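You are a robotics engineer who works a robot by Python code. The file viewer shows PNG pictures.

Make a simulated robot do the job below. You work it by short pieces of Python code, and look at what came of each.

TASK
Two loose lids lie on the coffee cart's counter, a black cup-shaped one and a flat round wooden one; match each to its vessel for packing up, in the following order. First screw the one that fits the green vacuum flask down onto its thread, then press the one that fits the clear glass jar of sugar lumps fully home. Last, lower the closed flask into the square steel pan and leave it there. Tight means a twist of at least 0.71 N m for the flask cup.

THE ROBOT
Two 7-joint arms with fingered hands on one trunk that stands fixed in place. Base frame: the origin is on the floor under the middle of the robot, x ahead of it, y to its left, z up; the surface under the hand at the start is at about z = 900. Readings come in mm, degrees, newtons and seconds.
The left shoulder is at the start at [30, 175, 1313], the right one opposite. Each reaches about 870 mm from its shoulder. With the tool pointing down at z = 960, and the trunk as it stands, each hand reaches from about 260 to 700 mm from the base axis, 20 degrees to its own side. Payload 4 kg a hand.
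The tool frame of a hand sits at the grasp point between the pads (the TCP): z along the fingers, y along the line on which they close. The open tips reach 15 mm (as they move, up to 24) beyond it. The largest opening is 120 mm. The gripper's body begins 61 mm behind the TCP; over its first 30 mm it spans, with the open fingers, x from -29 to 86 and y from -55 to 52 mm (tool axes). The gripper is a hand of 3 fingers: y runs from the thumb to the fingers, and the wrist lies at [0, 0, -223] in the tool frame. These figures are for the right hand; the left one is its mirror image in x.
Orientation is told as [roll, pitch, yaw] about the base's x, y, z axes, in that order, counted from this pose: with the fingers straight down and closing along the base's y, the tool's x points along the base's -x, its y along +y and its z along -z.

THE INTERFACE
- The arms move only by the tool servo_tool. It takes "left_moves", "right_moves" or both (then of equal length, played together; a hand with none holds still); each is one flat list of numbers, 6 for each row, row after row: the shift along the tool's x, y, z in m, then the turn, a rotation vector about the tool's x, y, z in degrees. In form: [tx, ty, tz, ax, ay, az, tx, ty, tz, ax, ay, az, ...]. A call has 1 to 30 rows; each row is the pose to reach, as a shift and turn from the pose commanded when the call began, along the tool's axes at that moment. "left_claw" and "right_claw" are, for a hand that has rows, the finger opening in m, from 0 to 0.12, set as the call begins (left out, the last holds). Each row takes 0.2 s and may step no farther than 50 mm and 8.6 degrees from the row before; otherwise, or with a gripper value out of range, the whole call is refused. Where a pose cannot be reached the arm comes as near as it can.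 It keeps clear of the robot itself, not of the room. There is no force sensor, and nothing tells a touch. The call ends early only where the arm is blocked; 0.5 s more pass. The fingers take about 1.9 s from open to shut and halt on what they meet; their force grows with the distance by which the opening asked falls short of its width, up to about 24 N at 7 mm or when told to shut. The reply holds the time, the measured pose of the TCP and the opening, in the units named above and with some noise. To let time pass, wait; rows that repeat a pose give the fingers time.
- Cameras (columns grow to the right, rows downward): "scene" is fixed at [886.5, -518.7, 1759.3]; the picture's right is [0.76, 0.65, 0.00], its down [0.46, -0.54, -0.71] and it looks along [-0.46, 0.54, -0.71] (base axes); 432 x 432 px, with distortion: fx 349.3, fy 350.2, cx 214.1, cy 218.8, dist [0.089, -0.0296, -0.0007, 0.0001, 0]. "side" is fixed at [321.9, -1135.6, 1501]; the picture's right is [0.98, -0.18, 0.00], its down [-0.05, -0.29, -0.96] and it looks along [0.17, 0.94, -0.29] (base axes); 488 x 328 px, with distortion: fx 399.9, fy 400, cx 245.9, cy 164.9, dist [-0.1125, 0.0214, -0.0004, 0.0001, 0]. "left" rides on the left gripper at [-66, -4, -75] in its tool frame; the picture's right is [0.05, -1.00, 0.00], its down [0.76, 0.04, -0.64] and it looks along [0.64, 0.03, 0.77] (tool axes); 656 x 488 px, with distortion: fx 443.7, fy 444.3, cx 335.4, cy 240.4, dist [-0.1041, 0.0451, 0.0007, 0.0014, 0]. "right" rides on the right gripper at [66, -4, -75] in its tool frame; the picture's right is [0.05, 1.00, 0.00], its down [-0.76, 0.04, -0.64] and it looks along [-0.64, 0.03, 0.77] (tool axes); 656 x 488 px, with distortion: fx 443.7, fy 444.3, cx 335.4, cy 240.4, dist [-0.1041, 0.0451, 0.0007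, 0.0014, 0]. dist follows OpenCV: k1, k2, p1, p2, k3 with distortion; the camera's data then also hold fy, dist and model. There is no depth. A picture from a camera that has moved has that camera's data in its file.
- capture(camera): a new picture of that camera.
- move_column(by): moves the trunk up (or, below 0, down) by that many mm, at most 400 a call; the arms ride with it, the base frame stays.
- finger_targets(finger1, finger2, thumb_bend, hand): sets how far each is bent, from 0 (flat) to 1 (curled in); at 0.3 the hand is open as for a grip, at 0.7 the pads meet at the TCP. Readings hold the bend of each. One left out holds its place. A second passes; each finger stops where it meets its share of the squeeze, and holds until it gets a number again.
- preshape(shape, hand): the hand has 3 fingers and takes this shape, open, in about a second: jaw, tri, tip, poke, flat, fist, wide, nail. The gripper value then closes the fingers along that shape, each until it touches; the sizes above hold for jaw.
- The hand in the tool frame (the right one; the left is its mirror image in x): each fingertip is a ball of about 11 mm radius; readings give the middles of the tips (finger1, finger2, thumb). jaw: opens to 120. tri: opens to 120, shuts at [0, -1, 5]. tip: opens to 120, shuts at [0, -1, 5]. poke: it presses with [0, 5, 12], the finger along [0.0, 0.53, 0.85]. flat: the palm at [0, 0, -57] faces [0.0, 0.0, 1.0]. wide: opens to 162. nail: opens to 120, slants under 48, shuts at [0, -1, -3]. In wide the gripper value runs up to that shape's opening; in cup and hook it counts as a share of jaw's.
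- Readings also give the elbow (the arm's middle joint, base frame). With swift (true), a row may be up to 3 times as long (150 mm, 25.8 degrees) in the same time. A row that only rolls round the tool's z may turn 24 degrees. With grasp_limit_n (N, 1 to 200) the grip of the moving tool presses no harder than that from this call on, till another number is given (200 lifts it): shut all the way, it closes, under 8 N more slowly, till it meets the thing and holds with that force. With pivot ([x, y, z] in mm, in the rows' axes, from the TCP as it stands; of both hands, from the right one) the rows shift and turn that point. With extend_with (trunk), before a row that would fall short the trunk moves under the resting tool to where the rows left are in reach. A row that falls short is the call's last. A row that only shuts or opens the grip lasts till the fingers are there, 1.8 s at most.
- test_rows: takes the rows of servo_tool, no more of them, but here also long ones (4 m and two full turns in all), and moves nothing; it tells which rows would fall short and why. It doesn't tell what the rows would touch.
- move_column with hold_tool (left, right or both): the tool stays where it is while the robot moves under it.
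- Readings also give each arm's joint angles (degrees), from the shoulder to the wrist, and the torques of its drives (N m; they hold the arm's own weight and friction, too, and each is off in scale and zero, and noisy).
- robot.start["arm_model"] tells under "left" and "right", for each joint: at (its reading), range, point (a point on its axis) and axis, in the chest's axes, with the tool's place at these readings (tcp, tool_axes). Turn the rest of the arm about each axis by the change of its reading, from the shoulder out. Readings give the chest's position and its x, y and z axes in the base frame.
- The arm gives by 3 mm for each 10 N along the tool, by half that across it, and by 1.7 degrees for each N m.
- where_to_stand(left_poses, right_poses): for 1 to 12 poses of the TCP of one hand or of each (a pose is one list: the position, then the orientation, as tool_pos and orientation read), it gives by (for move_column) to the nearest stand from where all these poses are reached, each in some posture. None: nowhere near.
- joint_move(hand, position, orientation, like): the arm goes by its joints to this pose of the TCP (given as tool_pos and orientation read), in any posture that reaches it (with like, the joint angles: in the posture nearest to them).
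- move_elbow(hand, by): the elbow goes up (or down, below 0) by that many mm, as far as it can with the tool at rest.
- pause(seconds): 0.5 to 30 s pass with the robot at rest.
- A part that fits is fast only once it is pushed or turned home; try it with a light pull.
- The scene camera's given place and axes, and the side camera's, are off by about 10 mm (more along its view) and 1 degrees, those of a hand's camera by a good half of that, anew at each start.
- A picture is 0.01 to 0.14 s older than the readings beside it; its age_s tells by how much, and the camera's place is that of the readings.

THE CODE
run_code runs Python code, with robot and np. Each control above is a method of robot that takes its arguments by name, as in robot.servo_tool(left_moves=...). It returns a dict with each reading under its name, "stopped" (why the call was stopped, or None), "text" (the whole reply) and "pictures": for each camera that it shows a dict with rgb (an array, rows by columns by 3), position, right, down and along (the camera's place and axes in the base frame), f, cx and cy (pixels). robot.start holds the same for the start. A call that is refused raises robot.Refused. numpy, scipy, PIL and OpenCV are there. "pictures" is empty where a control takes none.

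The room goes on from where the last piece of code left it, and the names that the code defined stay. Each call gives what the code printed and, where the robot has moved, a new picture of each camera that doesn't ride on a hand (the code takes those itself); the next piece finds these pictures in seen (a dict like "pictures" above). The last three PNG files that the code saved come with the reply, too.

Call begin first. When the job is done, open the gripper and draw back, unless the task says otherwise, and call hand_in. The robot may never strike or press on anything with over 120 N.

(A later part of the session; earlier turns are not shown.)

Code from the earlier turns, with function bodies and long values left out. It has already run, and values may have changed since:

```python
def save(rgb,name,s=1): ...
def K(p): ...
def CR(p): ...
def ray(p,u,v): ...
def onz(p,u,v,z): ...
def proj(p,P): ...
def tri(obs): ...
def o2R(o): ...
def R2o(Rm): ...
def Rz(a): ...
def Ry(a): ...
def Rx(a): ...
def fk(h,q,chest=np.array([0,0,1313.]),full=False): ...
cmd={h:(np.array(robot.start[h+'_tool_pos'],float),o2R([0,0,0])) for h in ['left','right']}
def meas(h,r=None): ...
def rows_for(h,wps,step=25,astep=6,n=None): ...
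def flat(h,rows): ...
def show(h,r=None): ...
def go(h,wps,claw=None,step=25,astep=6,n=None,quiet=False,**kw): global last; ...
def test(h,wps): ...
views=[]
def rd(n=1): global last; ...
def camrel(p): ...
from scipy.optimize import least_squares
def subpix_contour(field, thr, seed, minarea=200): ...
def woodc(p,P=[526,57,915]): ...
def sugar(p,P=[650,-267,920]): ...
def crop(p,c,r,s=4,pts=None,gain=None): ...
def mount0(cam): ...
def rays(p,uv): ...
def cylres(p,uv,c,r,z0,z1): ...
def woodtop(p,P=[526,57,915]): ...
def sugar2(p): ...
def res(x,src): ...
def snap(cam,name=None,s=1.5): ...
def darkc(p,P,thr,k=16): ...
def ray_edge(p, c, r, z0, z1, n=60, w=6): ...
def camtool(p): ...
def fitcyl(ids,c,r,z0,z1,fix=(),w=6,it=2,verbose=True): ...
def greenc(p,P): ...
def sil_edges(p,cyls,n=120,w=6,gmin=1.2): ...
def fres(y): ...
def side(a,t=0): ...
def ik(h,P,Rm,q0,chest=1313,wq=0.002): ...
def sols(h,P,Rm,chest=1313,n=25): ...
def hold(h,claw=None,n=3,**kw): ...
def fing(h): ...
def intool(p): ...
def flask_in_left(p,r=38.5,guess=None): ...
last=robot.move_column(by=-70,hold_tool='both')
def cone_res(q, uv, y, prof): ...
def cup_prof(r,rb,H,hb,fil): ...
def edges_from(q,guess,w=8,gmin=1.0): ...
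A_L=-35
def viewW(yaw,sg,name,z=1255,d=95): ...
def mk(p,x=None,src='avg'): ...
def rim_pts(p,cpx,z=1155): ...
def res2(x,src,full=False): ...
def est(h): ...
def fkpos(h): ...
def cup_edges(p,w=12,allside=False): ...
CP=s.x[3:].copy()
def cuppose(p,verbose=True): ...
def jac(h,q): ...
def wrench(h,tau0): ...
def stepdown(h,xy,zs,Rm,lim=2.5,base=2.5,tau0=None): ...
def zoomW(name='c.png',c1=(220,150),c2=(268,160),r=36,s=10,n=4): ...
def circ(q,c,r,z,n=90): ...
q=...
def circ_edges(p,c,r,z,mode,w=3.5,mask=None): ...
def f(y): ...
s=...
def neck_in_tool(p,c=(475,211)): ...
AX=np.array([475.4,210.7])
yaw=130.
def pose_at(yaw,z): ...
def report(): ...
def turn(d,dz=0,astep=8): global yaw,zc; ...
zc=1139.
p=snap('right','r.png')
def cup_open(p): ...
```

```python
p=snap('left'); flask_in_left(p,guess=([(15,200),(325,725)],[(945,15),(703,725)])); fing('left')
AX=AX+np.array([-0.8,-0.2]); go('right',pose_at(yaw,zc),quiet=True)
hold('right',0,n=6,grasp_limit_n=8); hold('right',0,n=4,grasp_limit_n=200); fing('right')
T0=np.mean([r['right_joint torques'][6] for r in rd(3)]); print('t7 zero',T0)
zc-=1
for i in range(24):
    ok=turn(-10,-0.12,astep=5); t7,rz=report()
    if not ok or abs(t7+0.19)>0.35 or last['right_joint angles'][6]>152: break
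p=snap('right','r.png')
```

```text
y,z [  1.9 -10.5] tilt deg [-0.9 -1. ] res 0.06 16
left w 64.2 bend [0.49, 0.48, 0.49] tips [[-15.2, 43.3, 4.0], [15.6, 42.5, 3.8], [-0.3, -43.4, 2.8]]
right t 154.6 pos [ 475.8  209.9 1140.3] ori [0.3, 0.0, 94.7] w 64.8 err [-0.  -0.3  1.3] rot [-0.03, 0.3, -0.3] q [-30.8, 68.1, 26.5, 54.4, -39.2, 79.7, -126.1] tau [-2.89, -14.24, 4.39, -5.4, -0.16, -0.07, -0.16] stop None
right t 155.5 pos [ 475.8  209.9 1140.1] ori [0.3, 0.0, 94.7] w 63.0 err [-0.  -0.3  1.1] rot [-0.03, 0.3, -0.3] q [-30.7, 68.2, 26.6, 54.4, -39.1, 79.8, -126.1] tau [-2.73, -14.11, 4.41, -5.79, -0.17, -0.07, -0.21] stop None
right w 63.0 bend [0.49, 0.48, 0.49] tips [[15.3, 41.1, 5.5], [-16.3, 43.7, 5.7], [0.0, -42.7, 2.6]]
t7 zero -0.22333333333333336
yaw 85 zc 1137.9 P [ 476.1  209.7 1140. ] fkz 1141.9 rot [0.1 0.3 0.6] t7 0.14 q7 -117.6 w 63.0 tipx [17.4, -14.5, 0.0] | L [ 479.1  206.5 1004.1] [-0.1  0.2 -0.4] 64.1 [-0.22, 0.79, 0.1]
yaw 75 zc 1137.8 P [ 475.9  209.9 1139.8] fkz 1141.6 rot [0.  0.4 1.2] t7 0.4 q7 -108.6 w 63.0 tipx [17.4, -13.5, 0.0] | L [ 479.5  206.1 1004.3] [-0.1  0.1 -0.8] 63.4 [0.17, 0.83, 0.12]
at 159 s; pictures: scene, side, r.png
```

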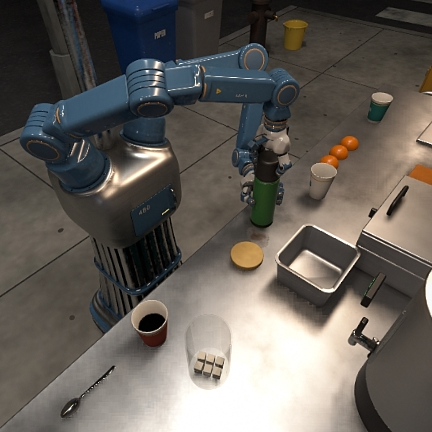

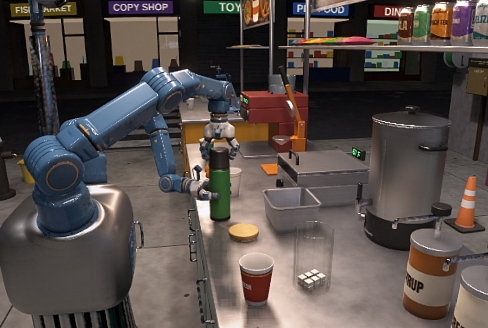

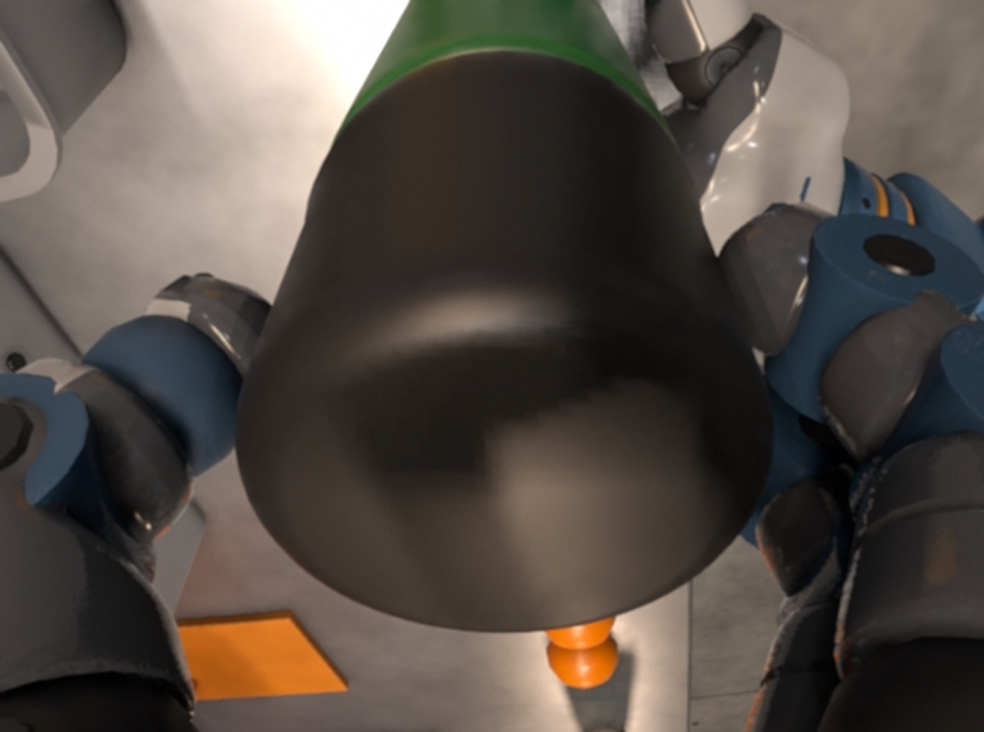

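```python
for i in range(10):
    ok=turn(-4,-0.03,astep=2); t7,rz=report()
    if not ok or t7+0.2>1.02: break
for r in rd(2): report()
fing('left');fing('right')
p=snap('right','r.png');p=snap('left','l.png')
```

```text
yaw 71 zc 1137.7 P [ 473.6  209.2 1141.1] fkz 1142.1 rot [0.2 0.2 1.1] t7 0.48 q7 -104.6 w 63.0 tipx [17.4, -12.2, 0.0] | L [ 478.   207.3 1004.6] [ 0.  -0.1 -1.2] 62.9 [0.54, 0.63, 0.04]
yaw 67 zc 1137.7 P [ 474.   209.6 1140.7] fkz 1141.5 rot [-0.1  0.4  1.5] t7 0.6 q7 -101.3 w 63.0 tipx [17.4, -12.9, 0.0] | L [ 478.4  207.3 1004.5] [-0.  -0.  -1.2] 62.8 [0.58, 0.63, 0.11]
yaw 63 zc 1137.7 P [ 472.3  210.3 1140.6] fkz 1141.5 rot [0.4 0.6 1. ] t7 0.27 q7 -96.9 w 62.9 tipx [13.6, -16.0, 0.5] | L [ 481.3  207.1 1005.1] [ 0.  -0.1 -0.8] 58.9 [-0.01, 0.66, 0.03]
yaw 59 zc 1137.6 P [ 473.   211.2 1140.9] fkz 1141.8 rot [1.  1.  0.5] t7 0.15 q7 -93.3 w 62.7 tipx [13.6, -16.5, 0.5] | L [ 481.3  207.5 1005.6] [ 0.1 -0.1 -0.5] 57.2 [-0.7, 0.75, 0.12]
yaw 55 zc 1137.6 P [ 472.8  211.1 1141.1] fkz 1142.5 rot [0.7 1.1 1.1] t7 0.28 q7 -90.0 w 62.8 tipx [14.9, -16.5, 0.5] | L [ 481.2  206.4 1005.4] [ 0.  -0.1 -0.8] 56.5 [-0.47, 0.8, 0.11]
yaw 51 zc 1137.6 P [ 473.   212.9 1141.9] fkz 1142.3 rot [1.  1.6 1. ] t7 0.19 q7 -86.2 w 62.8 tipx [14.9, -16.5, 0.5] | L [ 481.5  206.3 1005.4] [ 0.1 -0.  -0.6] 54.5 [-0.67, 0.8, 0.11]
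yaw 47 zc 1137.6 P [ 472.5  212.7 1141.9] fkz 1142.3 rot [1.1 1.3 1.3] t7 0.45 q7 -82.5 w 62.7 tipx [17.1, -13.5, 0.5] | L [ 481.2  205.9 1005.3] [ 0.2  0.1 -0.9] 53.8 [-0.13, 0.94, 0.15]
yaw 43 zc 1137.5 P [ 470.6  212.1 1140.8] fkz 1143.1 rot [1.2 1.2 1.3] t7 0.62 q7 -78.9 w 62.7 tipx [17.1, -13.5, 0.5] | L [ 481.4  206.1 1005.2] [ 0.2  0.1 -1.4] 53.0 [-0.01, 0.79, 0.06]
yaw 39 zc 1137.5 P [ 471.2  212.4 1141.9] fkz 1143.1 rot [1.3 0.9 1.6] t7 0.71 q7 -75.3 w 62.7 tipx [17.1, -12.8, 0.5] | L [ 481.   206.5 1004.9] [ 0.2  0.3 -1.4] 52.1 [-0.36, 0.99, 0.02]
yaw 35 zc 1137.5 P [ 471.5  212.  1142. ] fkz 1143.4 rot [1.4 1.1 1.9] t7 0.79 q7 -72.0 w 62.7 tipx [17.1, -12.8, 0.5] | L [ 481.1  206.4 1004.9] [ 0.2  0.3 -1.6] 51.9 [-0.4, 0.93, 0.07]
yaw 35 zc 1137.5 P [ 471.   212.2 1140.6] fkz 1143.4 rot [1.3 1.1 1.9] t7 0.79 q7 -71.9 w 62.7 tipx [17.1, -14.4, 0.5] | L [ 482.5  206.  1005. ] [ 0.3  0.4 -1.8] 52.4 [-0.25, 1.0, 0.06]
yaw 35 zc 1137.5 P [ 471.   212.2 1140.6] fkz 1143.4 rot [1.3 1.1 1.9] t7 0.79 q7 -71.9 w 62.7 tipx [17.1, -14.4, 0.5] | L [ 482.5  206.  1005. ] [ 0.3  0.4 -1.8] 52.4 [-0.25, 1.0, 0.06]
left w 52.4 bend [0.54, 0.55, 0.52] tips [[-14.9, 35.1, 4.0], [15.3, 34.0, 3.3], [0.2, -36.5, 2.2]]
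right w 62.7 bend [0.49, 0.47, 0.5] tips [[17.1, 42.3, 3.9], [-14.4, 44.9, 4.8], [0.5, -41.6, 2.9]]
at 167 s; pictures: scene, side, r.png, l.png
```

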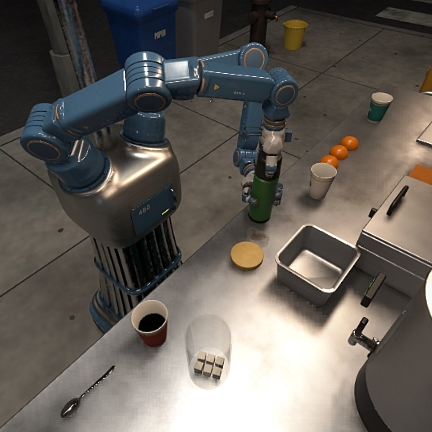

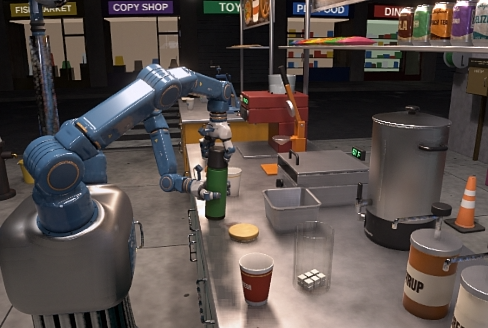

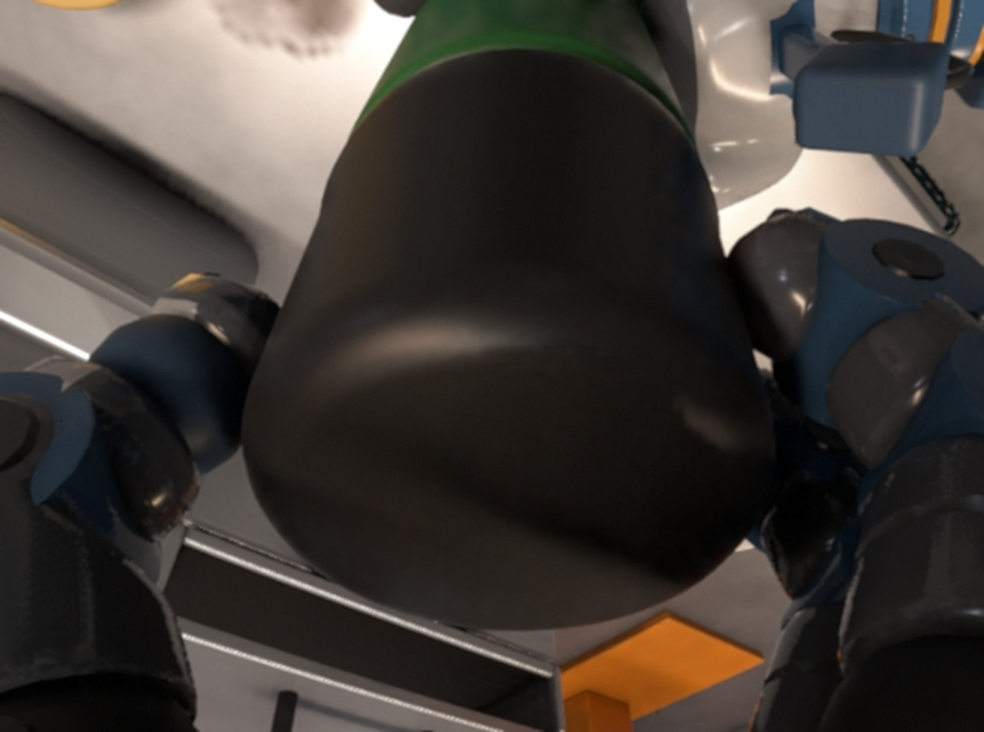

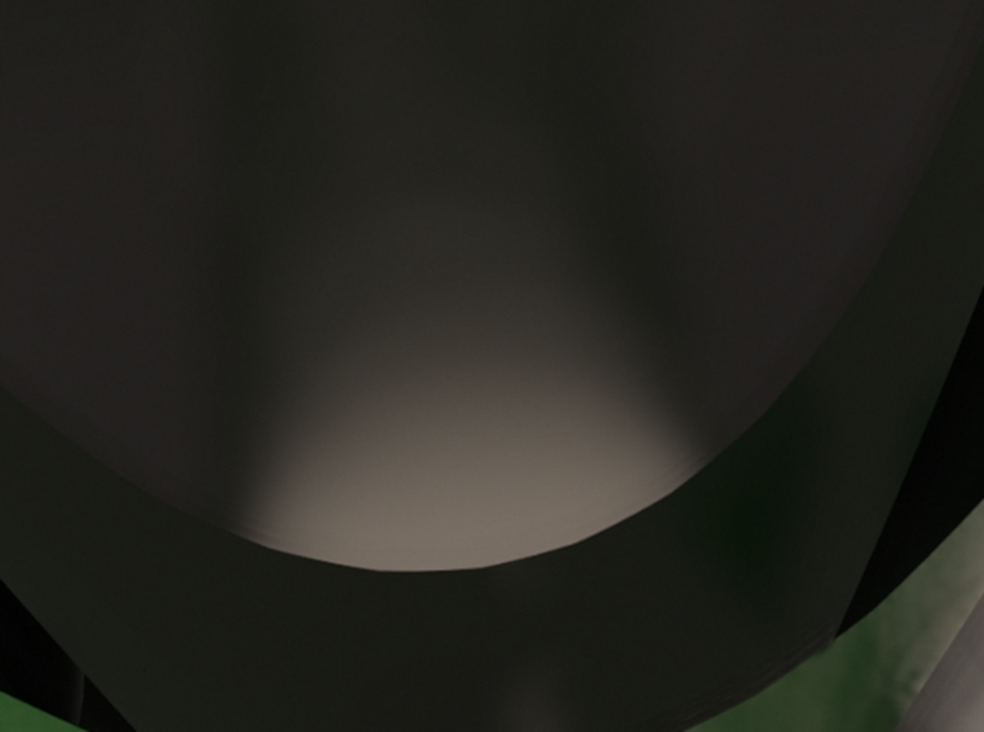

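```python
zoomW('c0.png',c1=(218,180),c2=(265,185),r=50,s=7)
turn(2,1.5,astep=1); report()
hold('right',0,n=4,grasp_limit_n=10); report()
hold('right',0,n=4,grasp_limit_n=3); report()
hold('right',112,n=7,grasp_limit_n=200); report()
p=snap('right','r.png')
zoomW('c.png',c1=(218,180),c2=(265,185),r=50,s=7);fing('left')
```

```text
yaw 37 zc 1139.0 P [ 471.3  211.9 1140.9] fkz 1143.6 rot [1.1 1.1 1.6] t7 0.56 q7 -73.6 w 62.7 tipx [16.7, -15.4, 0.1] | L [ 482.6  206.1 1005. ] [ 0.3  0.5 -1.2] 52.3 [-0.12, 1.07, -0.03]
right t 169.2 pos [ 471.8  210.8 1142.9] ori [1.1, 0.3, 38.1] w 63.9 err [-3.2  1.5  3.9] rot [0.69, 0.91, 1.1] q [-34.7, 66.0, 16.9, 55.3, -29.6, 76.9, -73.0] tau [0.45, -14.37, -0.89, -6.81, -2.03, -0.04, 0.36] stop None
yaw 37 zc 1139.0 P [ 471.8  210.8 1142.9] fkz 1144.0 rot [0.7 0.9 1.1] t7 0.36 q7 -73.0 w 63.9 tipx [15.4, -16.5, 0.0] | L [ 482.8  205.9 1005.1] [ 0.3  0.7 -1. ] 52.3 [-0.5, 0.94, -0.12]
right t 170.1 pos [ 472.3  211.3 1143.4] ori [0.6, 0.2, 37.6] w 65.6 err [-2.7  2.   4.4] rot [0.36, 0.52, 0.6] q [-34.9, 65.9, 16.7, 55.3, -29.7, 77.0, -72.5] tau [0.1, -13.59, -0.54, -6.11, -1.78, -0.17, 0.17] stop None
yaw 37 zc 1139.0 P [ 472.3  211.3 1143.4] fkz 1145.1 rot [0.4 0.5 0.6] t7 0.17 q7 -72.5 w 65.6 tipx [16.7, -15.2, 0.0] | L [ 482.4  206.  1005.1] [ 0.3  0.8 -0.5] 52.2 [-0.73, 0.88, -0.15]
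right t 172.7 pos [ 475.6  208.1 1142.3] ori [-0.1, 0.2, 37.0] w 111.4 err [ 0.6 -1.2  3.3] rot [-0.2, 0.1, 0.0] q [-35.1, 66.1, 16.2, 55.1, -30.2, 77.0, -71.9] tau [-2.09, -13.45, 3.2, -5.52, -0.22, 0.16, -0.21] stop None
yaw 37 zc 1139.0 P [ 475.6  208.1 1142.3] fkz 1143.4 rot [-0.2  0.1  0. ] t7 -0.21 q7 -71.9 w 111.4 tipx [15.7, -14.9, 0.1] | L [ 477.1  207.9 1004. ] [-0.1  0.3  0.1] 52.3 [-0.29, 1.14, -0.06]
left w 52.3 bend [0.55, 0.55, 0.52] tips [[-15.7, 33.8, 3.3], [14.0, 34.3, 2.6], [0.2, -36.5, 2.2]]
at 173 s; pictures: scene, side, c0.png, r.png, c.png
```

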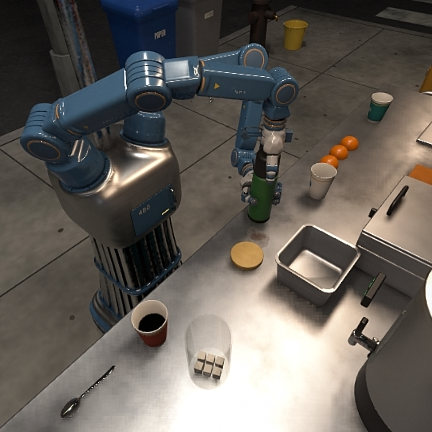

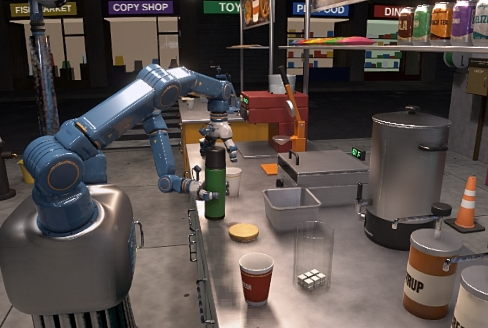

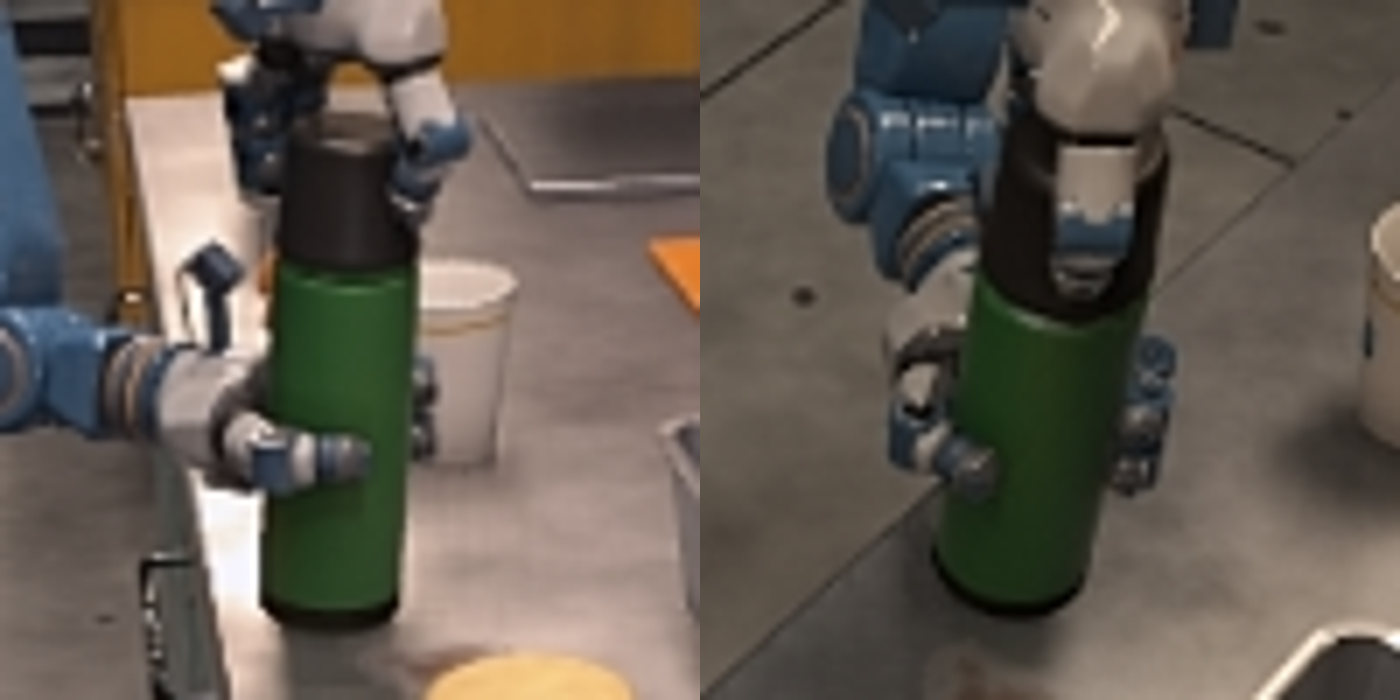

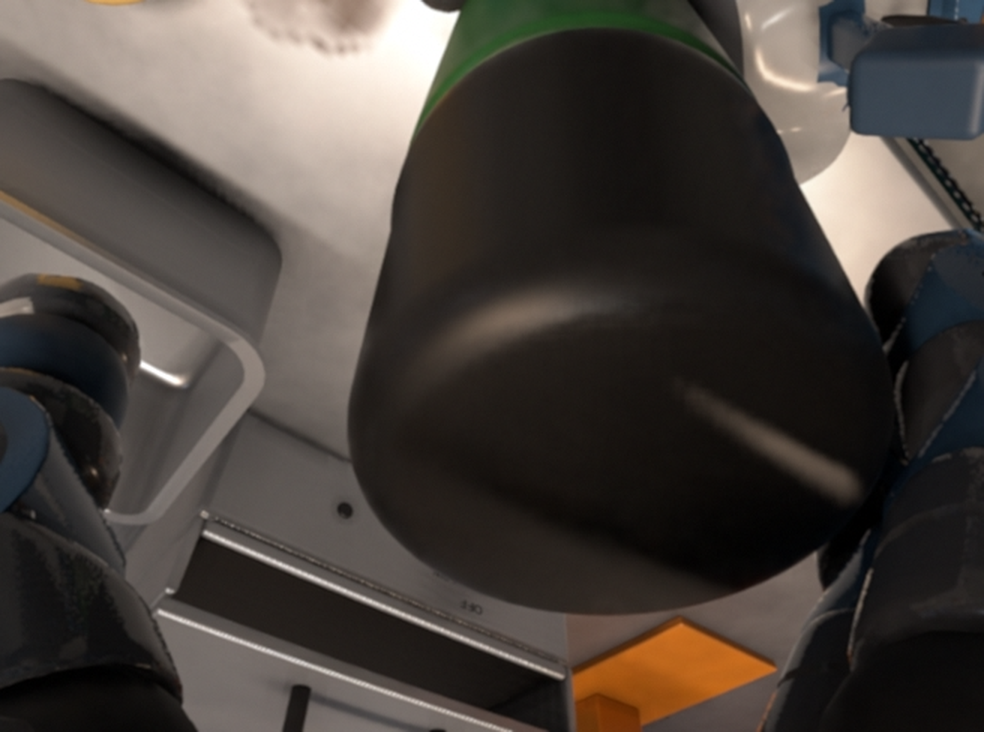

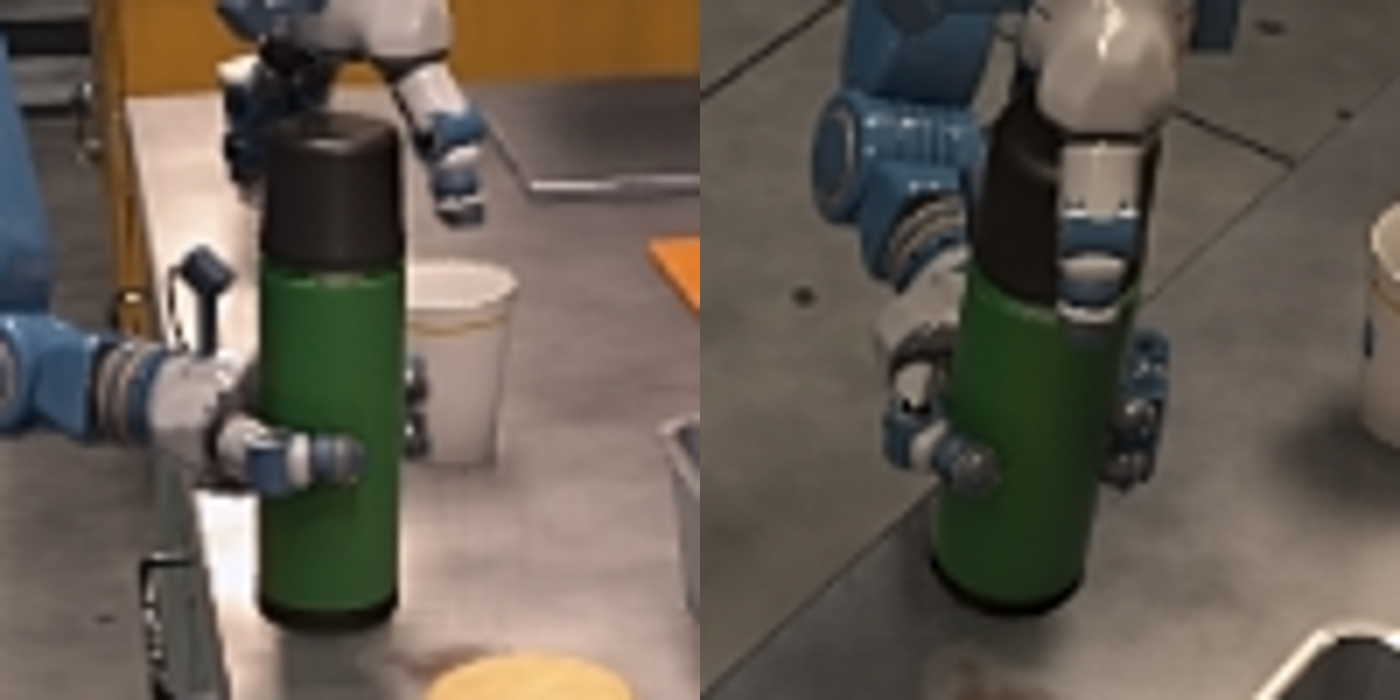

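```python
def cup_open(p,g=(0.3,1.3,-22)):
    q=intool(p); y=np.array(g,float)
    for w in (16,6):
        e1=sil_edges(q,[(y[0],y[1],34.2,y[2]+4,y[2]+64)],n=260,w=w,gmin=1.5)
        s=least_squares(lambda y:cone_res(q,e1,[y[0],y[1],0,0,y[2]],cup_prof(*CP)),y,loss='soft_l1',f_scale=0.1); y=s.x
    print('cup in tool',s.x,np.median(abs(s.fun)).round(2),len(e1)); return s.x
c=cup_open(p,(3,16,-26))
Rm=cmd['right'][1]; AX=(cmd['right'][0]+Rm@np.array([c[0],c[1],0]))[:2]; print(AX)
zc=1138.; go('right',pose_at(yaw,zc),step=5)
hold('right',90,n=4)
p=snap('right','r.png'); c=cup_open(p,(0,1.3,-27))
```

```text
cup in tool [  5.6  17.  -27.2] 0.22 166
[460.3 219.5]
right t 174.0 pos [ 462.1  218.  1138.9] ori [-0.2, 0.1, 37.1] w 110.9 err [ 1.4 -0.3  0.9] rot [-0.22, -0.04, 0.1] q [-36.3, 65.5, 16.3, 57.6, -30.0, 75.6, -69.7] tau [-2.44, -14.16, 3.78, -5.19, 0.12, 0.05, -0.2] stop None
right t 175.6 pos [ 462.1  217.8 1138.9] ori [-0.2, 0.1, 37.1] w 90.2 err [ 1.4 -0.5  0.9] rot [-0.22, -0.04, 0.1] q [-36.3, 65.5, 16.3, 57.6, -30.0, 75.6, -69.8] tau [-2.92, -13.58, 3.57, -5.51, 0.05, 0.03, -0.17] stop None
cup in tool [ -0.8   2.9 -29. ] 0.43 168
at 176 s; pictures: scene, side, r.png
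```

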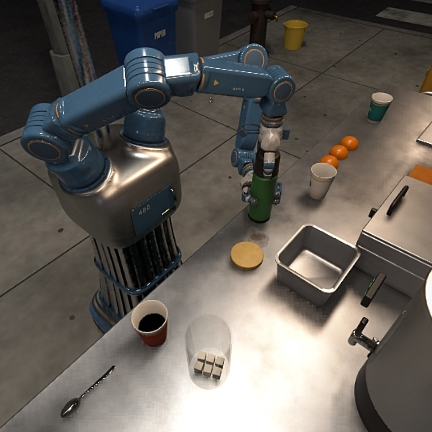

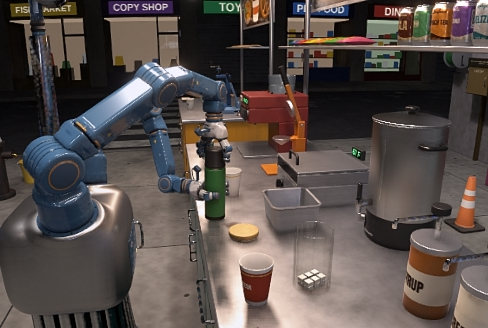

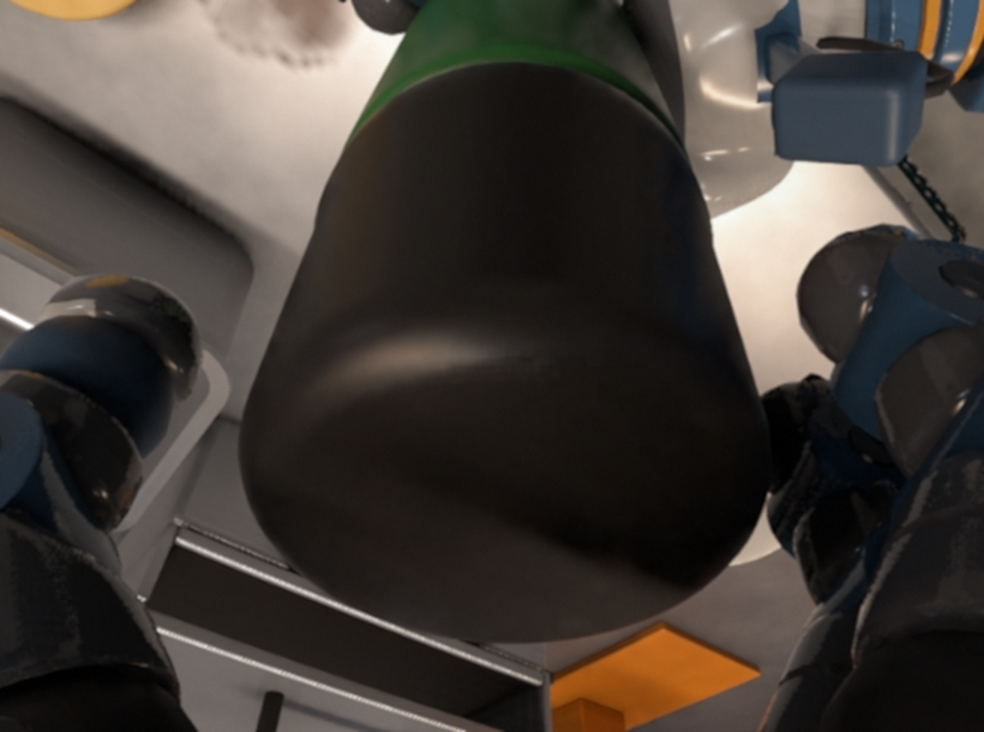

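```python
AX=AX+(cmd['right'][1]@np.array([-0.3,0.8,0]))[:2]; go('right',pose_at(yaw,zc),quiet=True)
hold('right',0,n=6,grasp_limit_n=8); hold('right',0,n=4,grasp_limit_n=200); fing('right')
for i in range(12):
    ok=turn(-2.5,0,astep=1.3); t7,rz=report(); print('     ',last['right_joint torques'])
    if not ok or t7+0.2>1.03: break
for r in rd(2): report()
p=snap('right','r.png')
```

```text
right t 178.7 pos [ 460.5  219.5 1141. ] ori [-0.2, 0.1, 37.1] w 65.2 err [0.1 0.4 3. ] rot [-0.22, -0.04, 0.1] q [-36.4, 65.6, 16.4, 57.4, -30.0, 75.8, -69.8] tau [-2.53, -14.46, 3.68, -5.57, 0.02, 0.09, -0.17] stop None
right t 179.6 pos [ 461.5  219.5 1140.4] ori [-0.1, 0.1, 37.1] w 63.7 err [1.1 0.4 2.4] rot [-0.14, 0.02, 0.1] q [-36.3, 65.6, 16.4, 57.4, -29.9, 75.7, -69.8] tau [-2.76, -14.41, 3.76, -5.77, -0.07, 0.12, -0.19] stop None
right w 63.7 bend [0.49, 0.48, 0.49] tips [[16.2, 41.9, 4.6], [-16.7, 43.8, 5.1], [-0.6, -42.7, 3.5]]
yaw 34 zc 1138.0 P [ 460.8  219.3 1140.1] fkz 1140.9 rot [0.1 0.2 0.5] t7 0.14 q7 -67.9 w 63.4 tipx [17.2, -14.4, -0.6] | L [ 477.3  208.1 1003.8] [ 0.  -0.1 -0.4] 52.0 [-0.09, 0.99, 0.18]
      [-2.88, -14.37, 3.37, -5.76, 0.12, 0.18, 0.14]
yaw 32 zc 1138.0 P [ 461.1  219.3 1140.1] fkz 1140.9 rot [0.2 0.2 1.1] t7 0.35 q7 -66.2 w 63.4 tipx [18.4, -13.4, -0.6] | L [ 477.3  208.1 1003.8] [-0.  -0.  -0.6] 52.0 [0.28, 1.1, 0.21]
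      [-2.59, -14.18, 3.17, -6.28, 0.2, 0.38, 0.35]
yaw 30 zc 1138.0 P [ 461.2  219.7 1140.2] fkz 1141.3 rot [0.1 0.2 1.3] t7 0.56 q7 -64.1 w 63.4 tipx [19.1, -12.1, -0.6] | L [ 477.3  208.1 1003.8] [ 0.1 -0.1 -1. ] 52.2 [0.53, 1.19, 0.22]
      [-1.45, -14.48, 3.1, -5.86, 0.1, 0.23, 0.56]
yaw 27 zc 1138.0 P [ 460.9  218.8 1140.1] fkz 1141.2 rot [0.2 0.1 1.8] t7 0.79 q7 -62.3 w 63.2 tipx [19.9, -13.3, -0.6] | L [ 477.7  209.  1004. ] [ 0.1 -0.  -1.5] 51.7 [0.9, 1.2, 0.27]
      [-1.99, -14.84, 2.33, -5.7, -0.02, 0.27, 0.79]
yaw 24 zc 1138.0 P [ 460.5  219.4 1140.1] fkz 1141.1 rot [-0.   0.1  1.7] t7 0.81 q7 -59.7 w 63.1 tipx [19.9, -13.3, -0.6] | L [ 477.8  209.5 1004. ] [ 0.2  0.1 -1.5] 51.5 [0.9, 1.16, 0.13]
      [-1.7, -14.78, 1.73, -5.93, -0.07, 0.22, 0.81]
yaw 22 zc 1138.0 P [ 458.9  218.6 1138.9] fkz 1141.1 rot [0.  0.  1.5] t7 0.61 q7 -57.1 w 63.1 tipx [18.4, -14.0, -0.6] | L [ 478.2  209.5 1004.1] [ 0.2  0.2 -1.5] 51.5 [0.3, 1.14, 0.02]
      [-1.39, -13.95, 1.39, -6.3, -0.44, 0.25, 0.61]
yaw 20 zc 1138.0 P [ 459.3  218.5 1139.1] fkz 1141.4 rot [0.2 0.4 1.3] t7 0.49 q7 -54.8 w 63.1 tipx [16.7, -15.1, -0.6] | L [ 478.   208.4 1003.4] [ 0.1  0.3 -1. ] 51.5 [0.1, 0.92, 0.06]
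      [-1.72, -14.27, 2.23, -6.84, -0.25, 0.09, 0.49]
yaw 17 zc 1138.0 P [ 459.   218.7 1138.9] fkz 1141.6 rot [0.  0.3 1.3] t7 0.59 q7 -52.6 w 63.1 tipx [16.0, -15.1, -0.6] | L [ 477.9  208.5 1003.4] [ 0.1  0.2 -1.3] 51.7 [0.02, 1.04, 0.08]
      [-1.64, -13.79, 1.91, -6.35, -0.28, 0.03, 0.59]
yaw 14 zc 1138.0 P [ 458.5  218.3 1140.6] fkz 1141.0 rot [-0.2  0.3  1.8] t7 0.67 q7 -50.5 w 63.2 tipx [16.0, -15.2, -0.6] | L [ 477.6  208.2 1003.2] [ 0.1  0.2 -1.4] 51.9 [0.02, 1.06, 0.07]
      [-2.02, -14.11, 2.48, -6.8, -0.06, 0.06, 0.67]
yaw 12 zc 1138.0 P [ 459.   218.5 1140.7] fkz 1140.8 rot [-0.2  0.1  1.5] t7 0.61 q7 -47.9 w 63.3 tipx [16.0, -15.2, -0.6] | L [ 477.6  208.3 1003.3] [ 0.1  0.3 -1.4] 52.4 [0.32, 1.12, 0.01]
      [-1.53, -14.74, 2.29, -6.7, -0.19, 0.02, 0.61]
yaw 10 zc 1138.0 P [ 458.5  218.1 1140.6] fkz 1141.0 rot [0.  0.3 1.6] t7 0.58 q7 -45.9 w 63.3 tipx [16.0, -15.2, -0.6] | L [ 477.5  208.3 1003.2] [ 0.1  0.2 -1.1] 52.1 [0.08, 1.12, 0.04]
      [-1.74, -14.36, 2.03, -6.11, -0.2, -0.03, 0.58]
yaw 7 zc 1138.0 P [ 458.2  218.  1140.6] fkz 1140.5 rot [0.  0.  1.3] t7 0.57 q7 -43.1 w 63.3 tipx [16.0, -14.7, -0.6] | L [ 477.6  208.2 1003.1] [ 0.2  0.2 -1. ] 52.1 [0.17, 1.02, 0.08]
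      [-1.15, -13.91, 2.07, -7.07, -0.21, 0.02, 0.57]
yaw 7 zc 1138.0 P [ 458.3  218.1 1140.6] fkz 1141.1 rot [-0.   0.1  1.3] t7 0.56 q7 -43.2 w 63.3 tipx [16.0, -14.7, -0.6] | L [ 477.6  208.3 1003.1] [ 0.2  0.4 -1.2] 52.1 [0.03, 1.16, 0.08]
yaw 7 zc 1138.0 P [ 458.3  218.1 1140.6] fkz 1141.1 rot [-0.   0.1  1.3] t7 0.56 q7 -43.2 w 63.3 tipx [16.0, -14.7, -0.6] | L [ 477.6  208.3 1003.1] [ 0.2  0.4 -1.2] 52.1 [0.03, 1.16, 0.08]
at 189 s; pictures: scene, side, r.png
```

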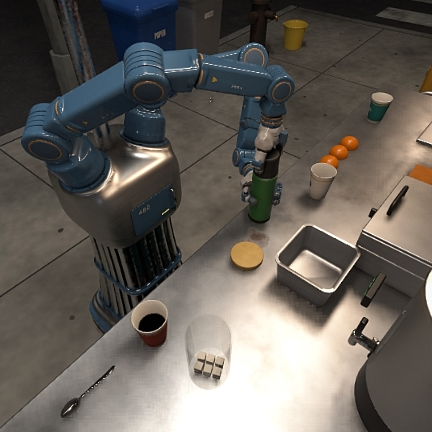

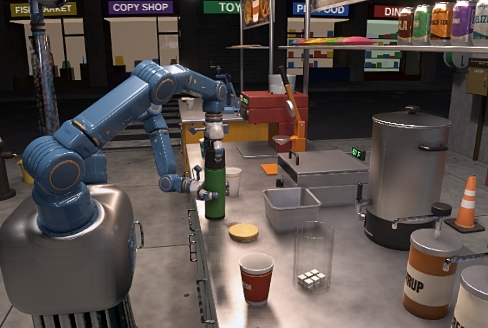

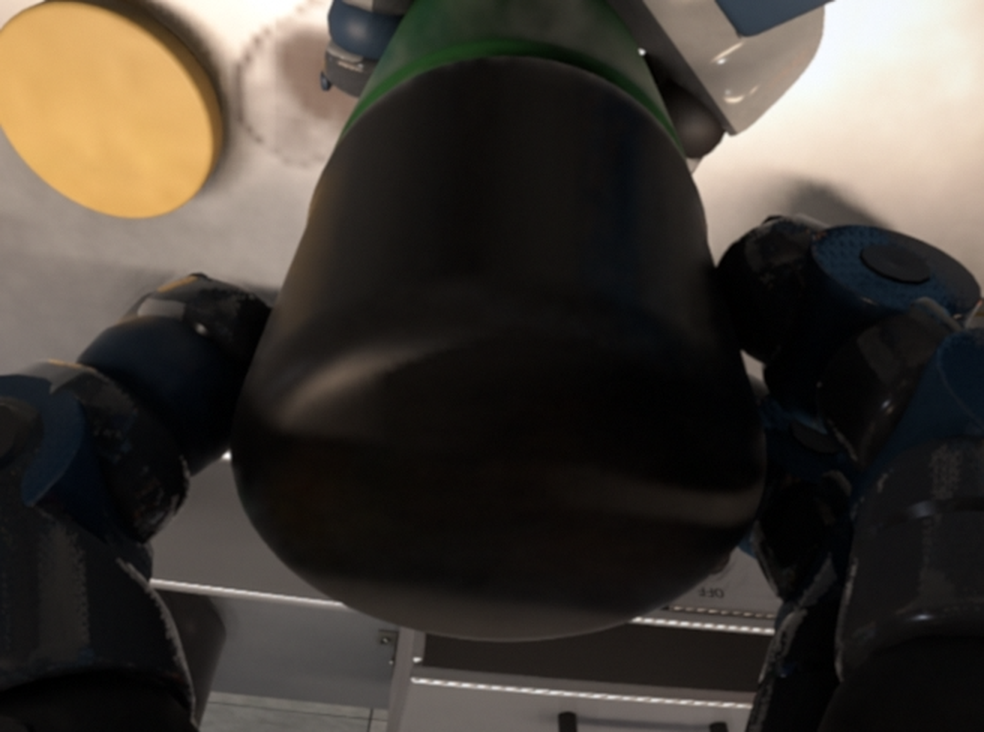

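```python
turn(2.5,0,astep=1.3); report()
hold('right',0,n=3,grasp_limit_n=6,quiet=True); report()
hold('right',105,n=7,grasp_limit_n=200,quiet=True); report()
p=snap('right'); c=cup_open(p,(0,1.3,-27))
P=cmd['right'][0]
go('right',[([P[0],P[1],1215],cmd['right'][1]),([470,90,1225],o2R([0,0,40]))],step=12)
zoomW('c.png',c1=(218,180),c2=(265,185),r=50,s=7);fing('left')
```

```text
yaw 10 zc 1138.0 P [ 458.4  218.5 1138.6] fkz 1140.9 rot [-0.1  0.4  0.8] t7 0.35 q7 -45.0 w 63.3 tipx [14.2, -16.8, -0.6] | L [ 477.6  208.1 1003.1] [ 0.2  0.3 -0.7] 52.1 [0.0, 1.21, 0.03]
yaw 10 zc 1138.0 P [ 458.5  218.6 1138.7] fkz 1140.7 rot [0.  0.3 0.4] t7 0.11 q7 -44.6 w 65.0 tipx [16.3, -15.4, -0.5] | L [ 478.   208.2 1003.9] [ 0.2  0.3 -0.6] 52.1 [-0.1, 1.2, 0.05]
yaw 10 zc 1138.0 P [ 458.9  218.6 1139.8] fkz 1141.0 rot [-0.   0.2 -0.1] t7 -0.17 q7 -44.2 w 105.6 tipx [14.8, -14.8, 0.8] | L [ 477.2  208.1 1004.2] [-0.3  0.1  0.1] 52.1 [-0.7, 1.17, -0.01]
cup in tool [  1.4   4.7 -28.4] 0.2 171
right t 197.6 pos [ 469.3   89.1 1226.7] ori [0.2, -0.1, 39.9] w 105.6 err [-0.7 -0.9  1.7] rot [0.22, 0.05, -0.1] q [-24.3, 44.7, 19.7, 75.1, -29.4, 77.7, -79.4] tau [-2.53, -11.45, 4.28, -5.63, 0.06, 0.11, -0.24] stop None
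left w 52.1 bend [0.56, 0.56, 0.52] tips [[-14.9, 32.4, 2.1], [14.6, 32.7, 2.7], [-0.5, -36.7, 1.8]]
at 198 s; pictures: scene, side, c.png
```

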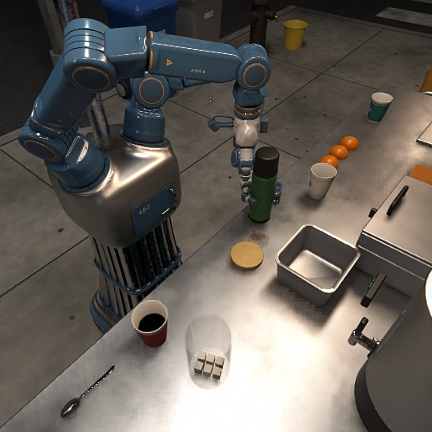

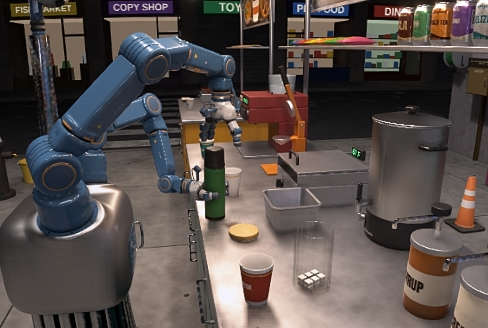

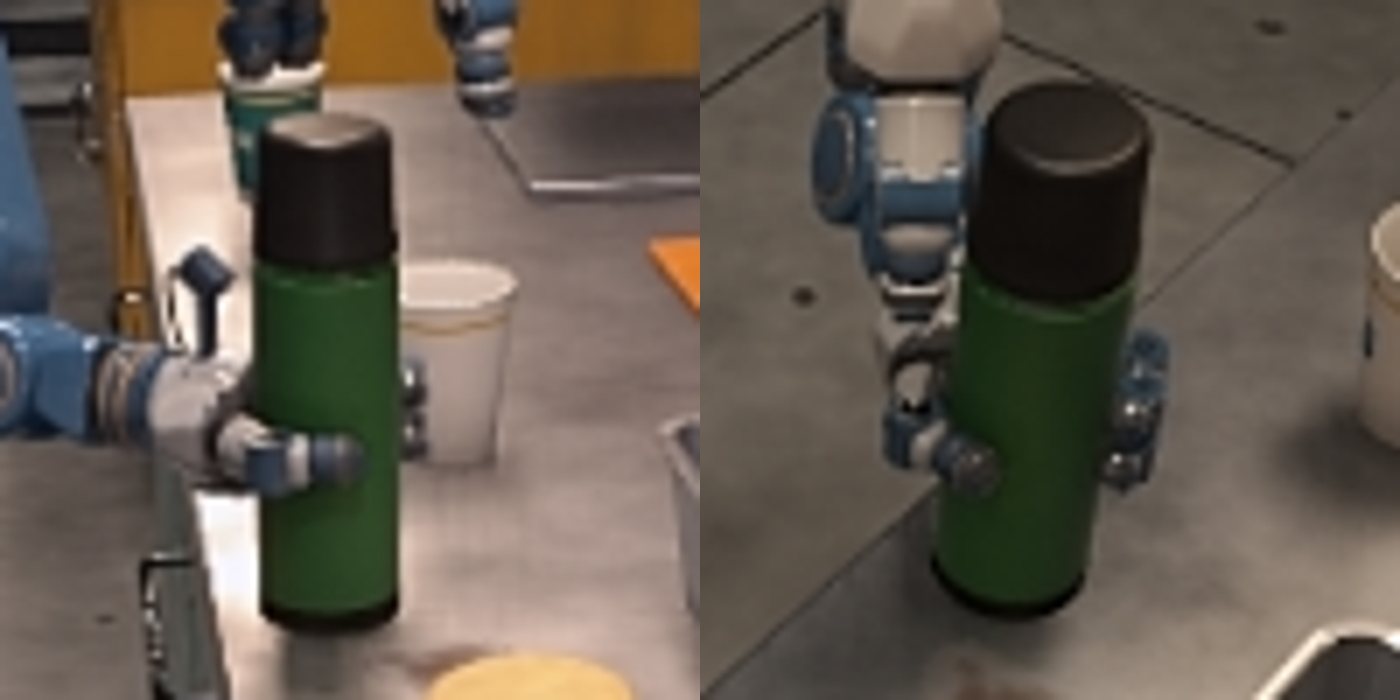

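```python
J={6:[(319,410),(337,449),(400,495),(475,507),(550,485),(593,415),(570,362),(520,329),(450,316),(375,336)],
7:[(374,382),(392,432),(450,477),(512,490),(600,478),(655,432),(676,370),(650,315),(557,271),(450,286),(395,328)],
5:[(383,420),(420,483),(480,499),(545,484),(583,415),(555,375),(480,352),(410,376)],
4:[(427,462),(450,498),(508,513),(570,497),(595,452),(570,415),(520,402),(455,421)]}
f=lambda y:np.concatenate([cylres(mk(views[i]),(np.array(J[i])+.5)/1.5-.5,y[:2],y[2],y[3],y[3]-.01) for i in J])
s=least_squares(f,[656,-269,49,1063],loss='soft_l1',f_scale=.5); print(s.x,np.round(s.fun,1)); JX=s.x.copy()
ims=[crop(views[i],proj(mk(views[i]),[JX[0],JX[1],JX[3]])[0],115,3,circ(mk(views[i]),JX,JX[2],JX[3],40),gain=(70,170)) for i in [6,7]]
save(np.hstack(ims),'c.png')
q=mk(views[9]); 
def zr(q,u,v,c,r):
    o,d=ray(q,u,v); A=d[:2]@d[:2];B=2*d[:2]@(o[:2]-c);C=(o[:2]-c)@(o[:2]-c)-r*r; t=(-B-np.sqrt(B*B-4*A*C))/2/A; return (o+t*d)[2]
for v in [214,176,162,155]: print(v,[round(zr(q,452/1.5,v/1.5,np.array([530.8,49.6]),r),1) for r in (49,46,44)])
save(crop(views[9],(302,150),110,5,gain=(20,200))[200:800],'d.png')
```

```text
[ 657.3 -268.    48.9 1066.3] [ 0.7 -1.5 -2.  -1.   0.1  1.1  1.6  1.6  1.4 -0.2 -0.4 -0.7  0.   0.
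  2.1  0.2  0.9  0.8  0.1 -0.7 -1.  -0.9 -0.8 -1.5 -0.3  1.2  0.  -1.2
 -1.9  1.7  3.6  1.8  1.  -0.3  0.5 -0.6 -2.5]
214 [np.float64(923.5), np.float64(922.0), np.float64(921.0)]
176 [np.float64(911.7), np.float64(910.0), np.float64(908.8)]
162 [np.float64(907.2), np.float64(905.4), np.float64(904.2)]
155 [np.float64(904.9), np.float64(903.1), np.float64(901.9)]
at 198 s; pictures: c.png, d.png
```

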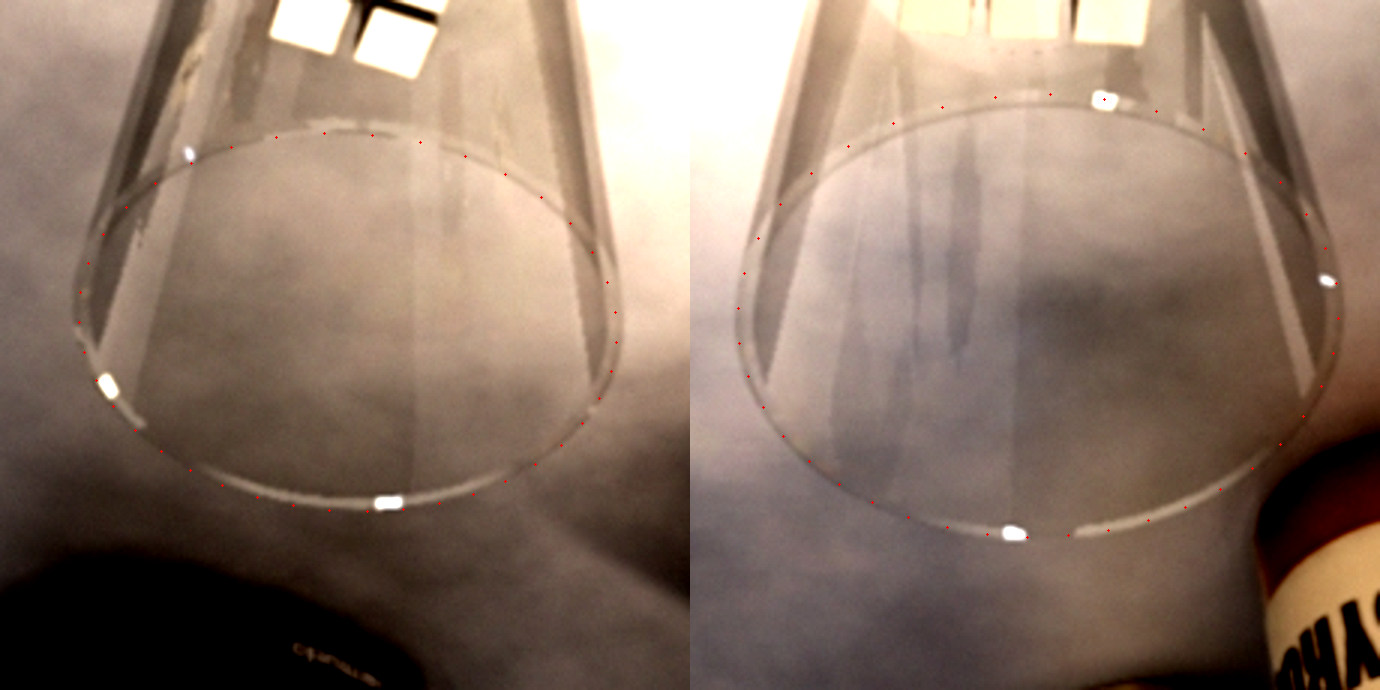

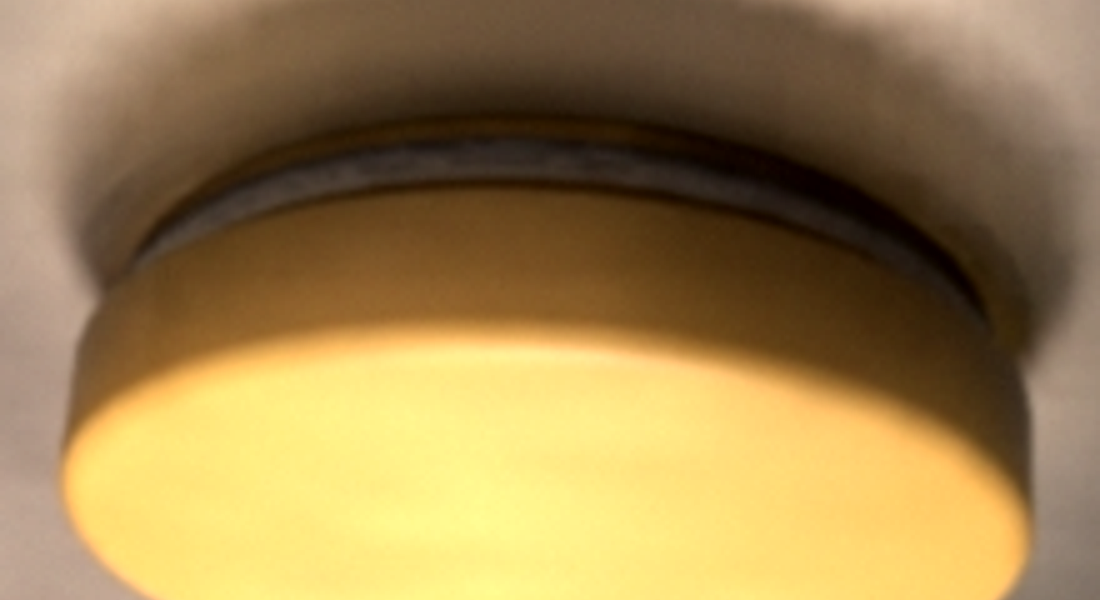

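```python
hold('left',0,n=4,grasp_limit_n=6,quiet=True)
hold('left',75,n=6,quiet=True);fing('left')
hold('left',120,n=6,grasp_limit_n=200,quiet=True);fing('left')
zt=side(A_L)[:,2]
go('left',(cmd['left'][0]-zt*30+[0,0,2],side(A_L)),step=8)
go('left',(cmd['left'][0]-zt*65+[0,0,50],side(A_L)),step=15)
last=robot.move_column(by=65,hold_tool='both'); show('left');show('right');print(last['chest position'])
p=snap('left','l.png')
```

```text
left w 74.0 bend [0.45, 0.45, 0.45] tips [[-15.6, 47.7, 3.7], [14.6, 49.2, 3.4], [-0.1, -49.5, 2.8]]
left w 119.9 bend [0.29, 0.29, 0.28] tips [[-14.9, 70.8, 5.0], [15.6, 71.6, 4.9], [0.4, -71.8, 2.8]]
left t 204.3 pos [ 452.6  225.9 1006.7] ori [-73.4, -89.9, 38.4] w 119.6 err [-0.2 -1.1  1.7] rot [-0.06, 0.08, -0.0] q [57.4, 59.2, 12.4, 120.5, 95.7, 68.0, -106.7] tau [-3.42, -20.17, 6.29, 1.43, -0.62, 0.97, 0.02] stop None
left t 206.1 pos [ 400.   262.7 1055.9] ori [-70.4, -89.7, 35.4] w 119.5 err [ 0.4 -1.6  0.9] rot [-0.17, 0.24, -0.0] q [63.4, 47.2, 9.1, 129.2, 88.2, 72.0, -102.3] tau [-2.91, -18.73, 5.15, 0.75, -0.49, 0.99, 0.01] stop None
left t 207.7 pos [ 400.   262.9 1055.4] ori [-77.7, -89.9, 42.7] w 119.5 err [ 0.4 -1.4  0.4] rot [-0.07, 0.07, -0.0] q [64.6, 58.4, 8.1, 121.1, 86.0, 71.9, -105.3] tau [-3.01, -20.37, 5.4, 2.31, -0.46, 0.87, 0.04] stop None
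right t 207.7 pos [ 468.9   89.3 1226.8] ori [0.2, 0.0, 39.8] w 105.6 err [-1.1 -0.7  1.8] rot [0.15, 0.13, -0.2] q [-22.7, 47.5, 18.3, 81.6, -31.5, 68.7, -77.2] tau [-2.9, -12.27, 4.56, -5.51, 0.1, 0.14, -0.26] stop None
[0.8, -0.0, 1305.1]
at 208 s; pictures: scene, side, l.png
```

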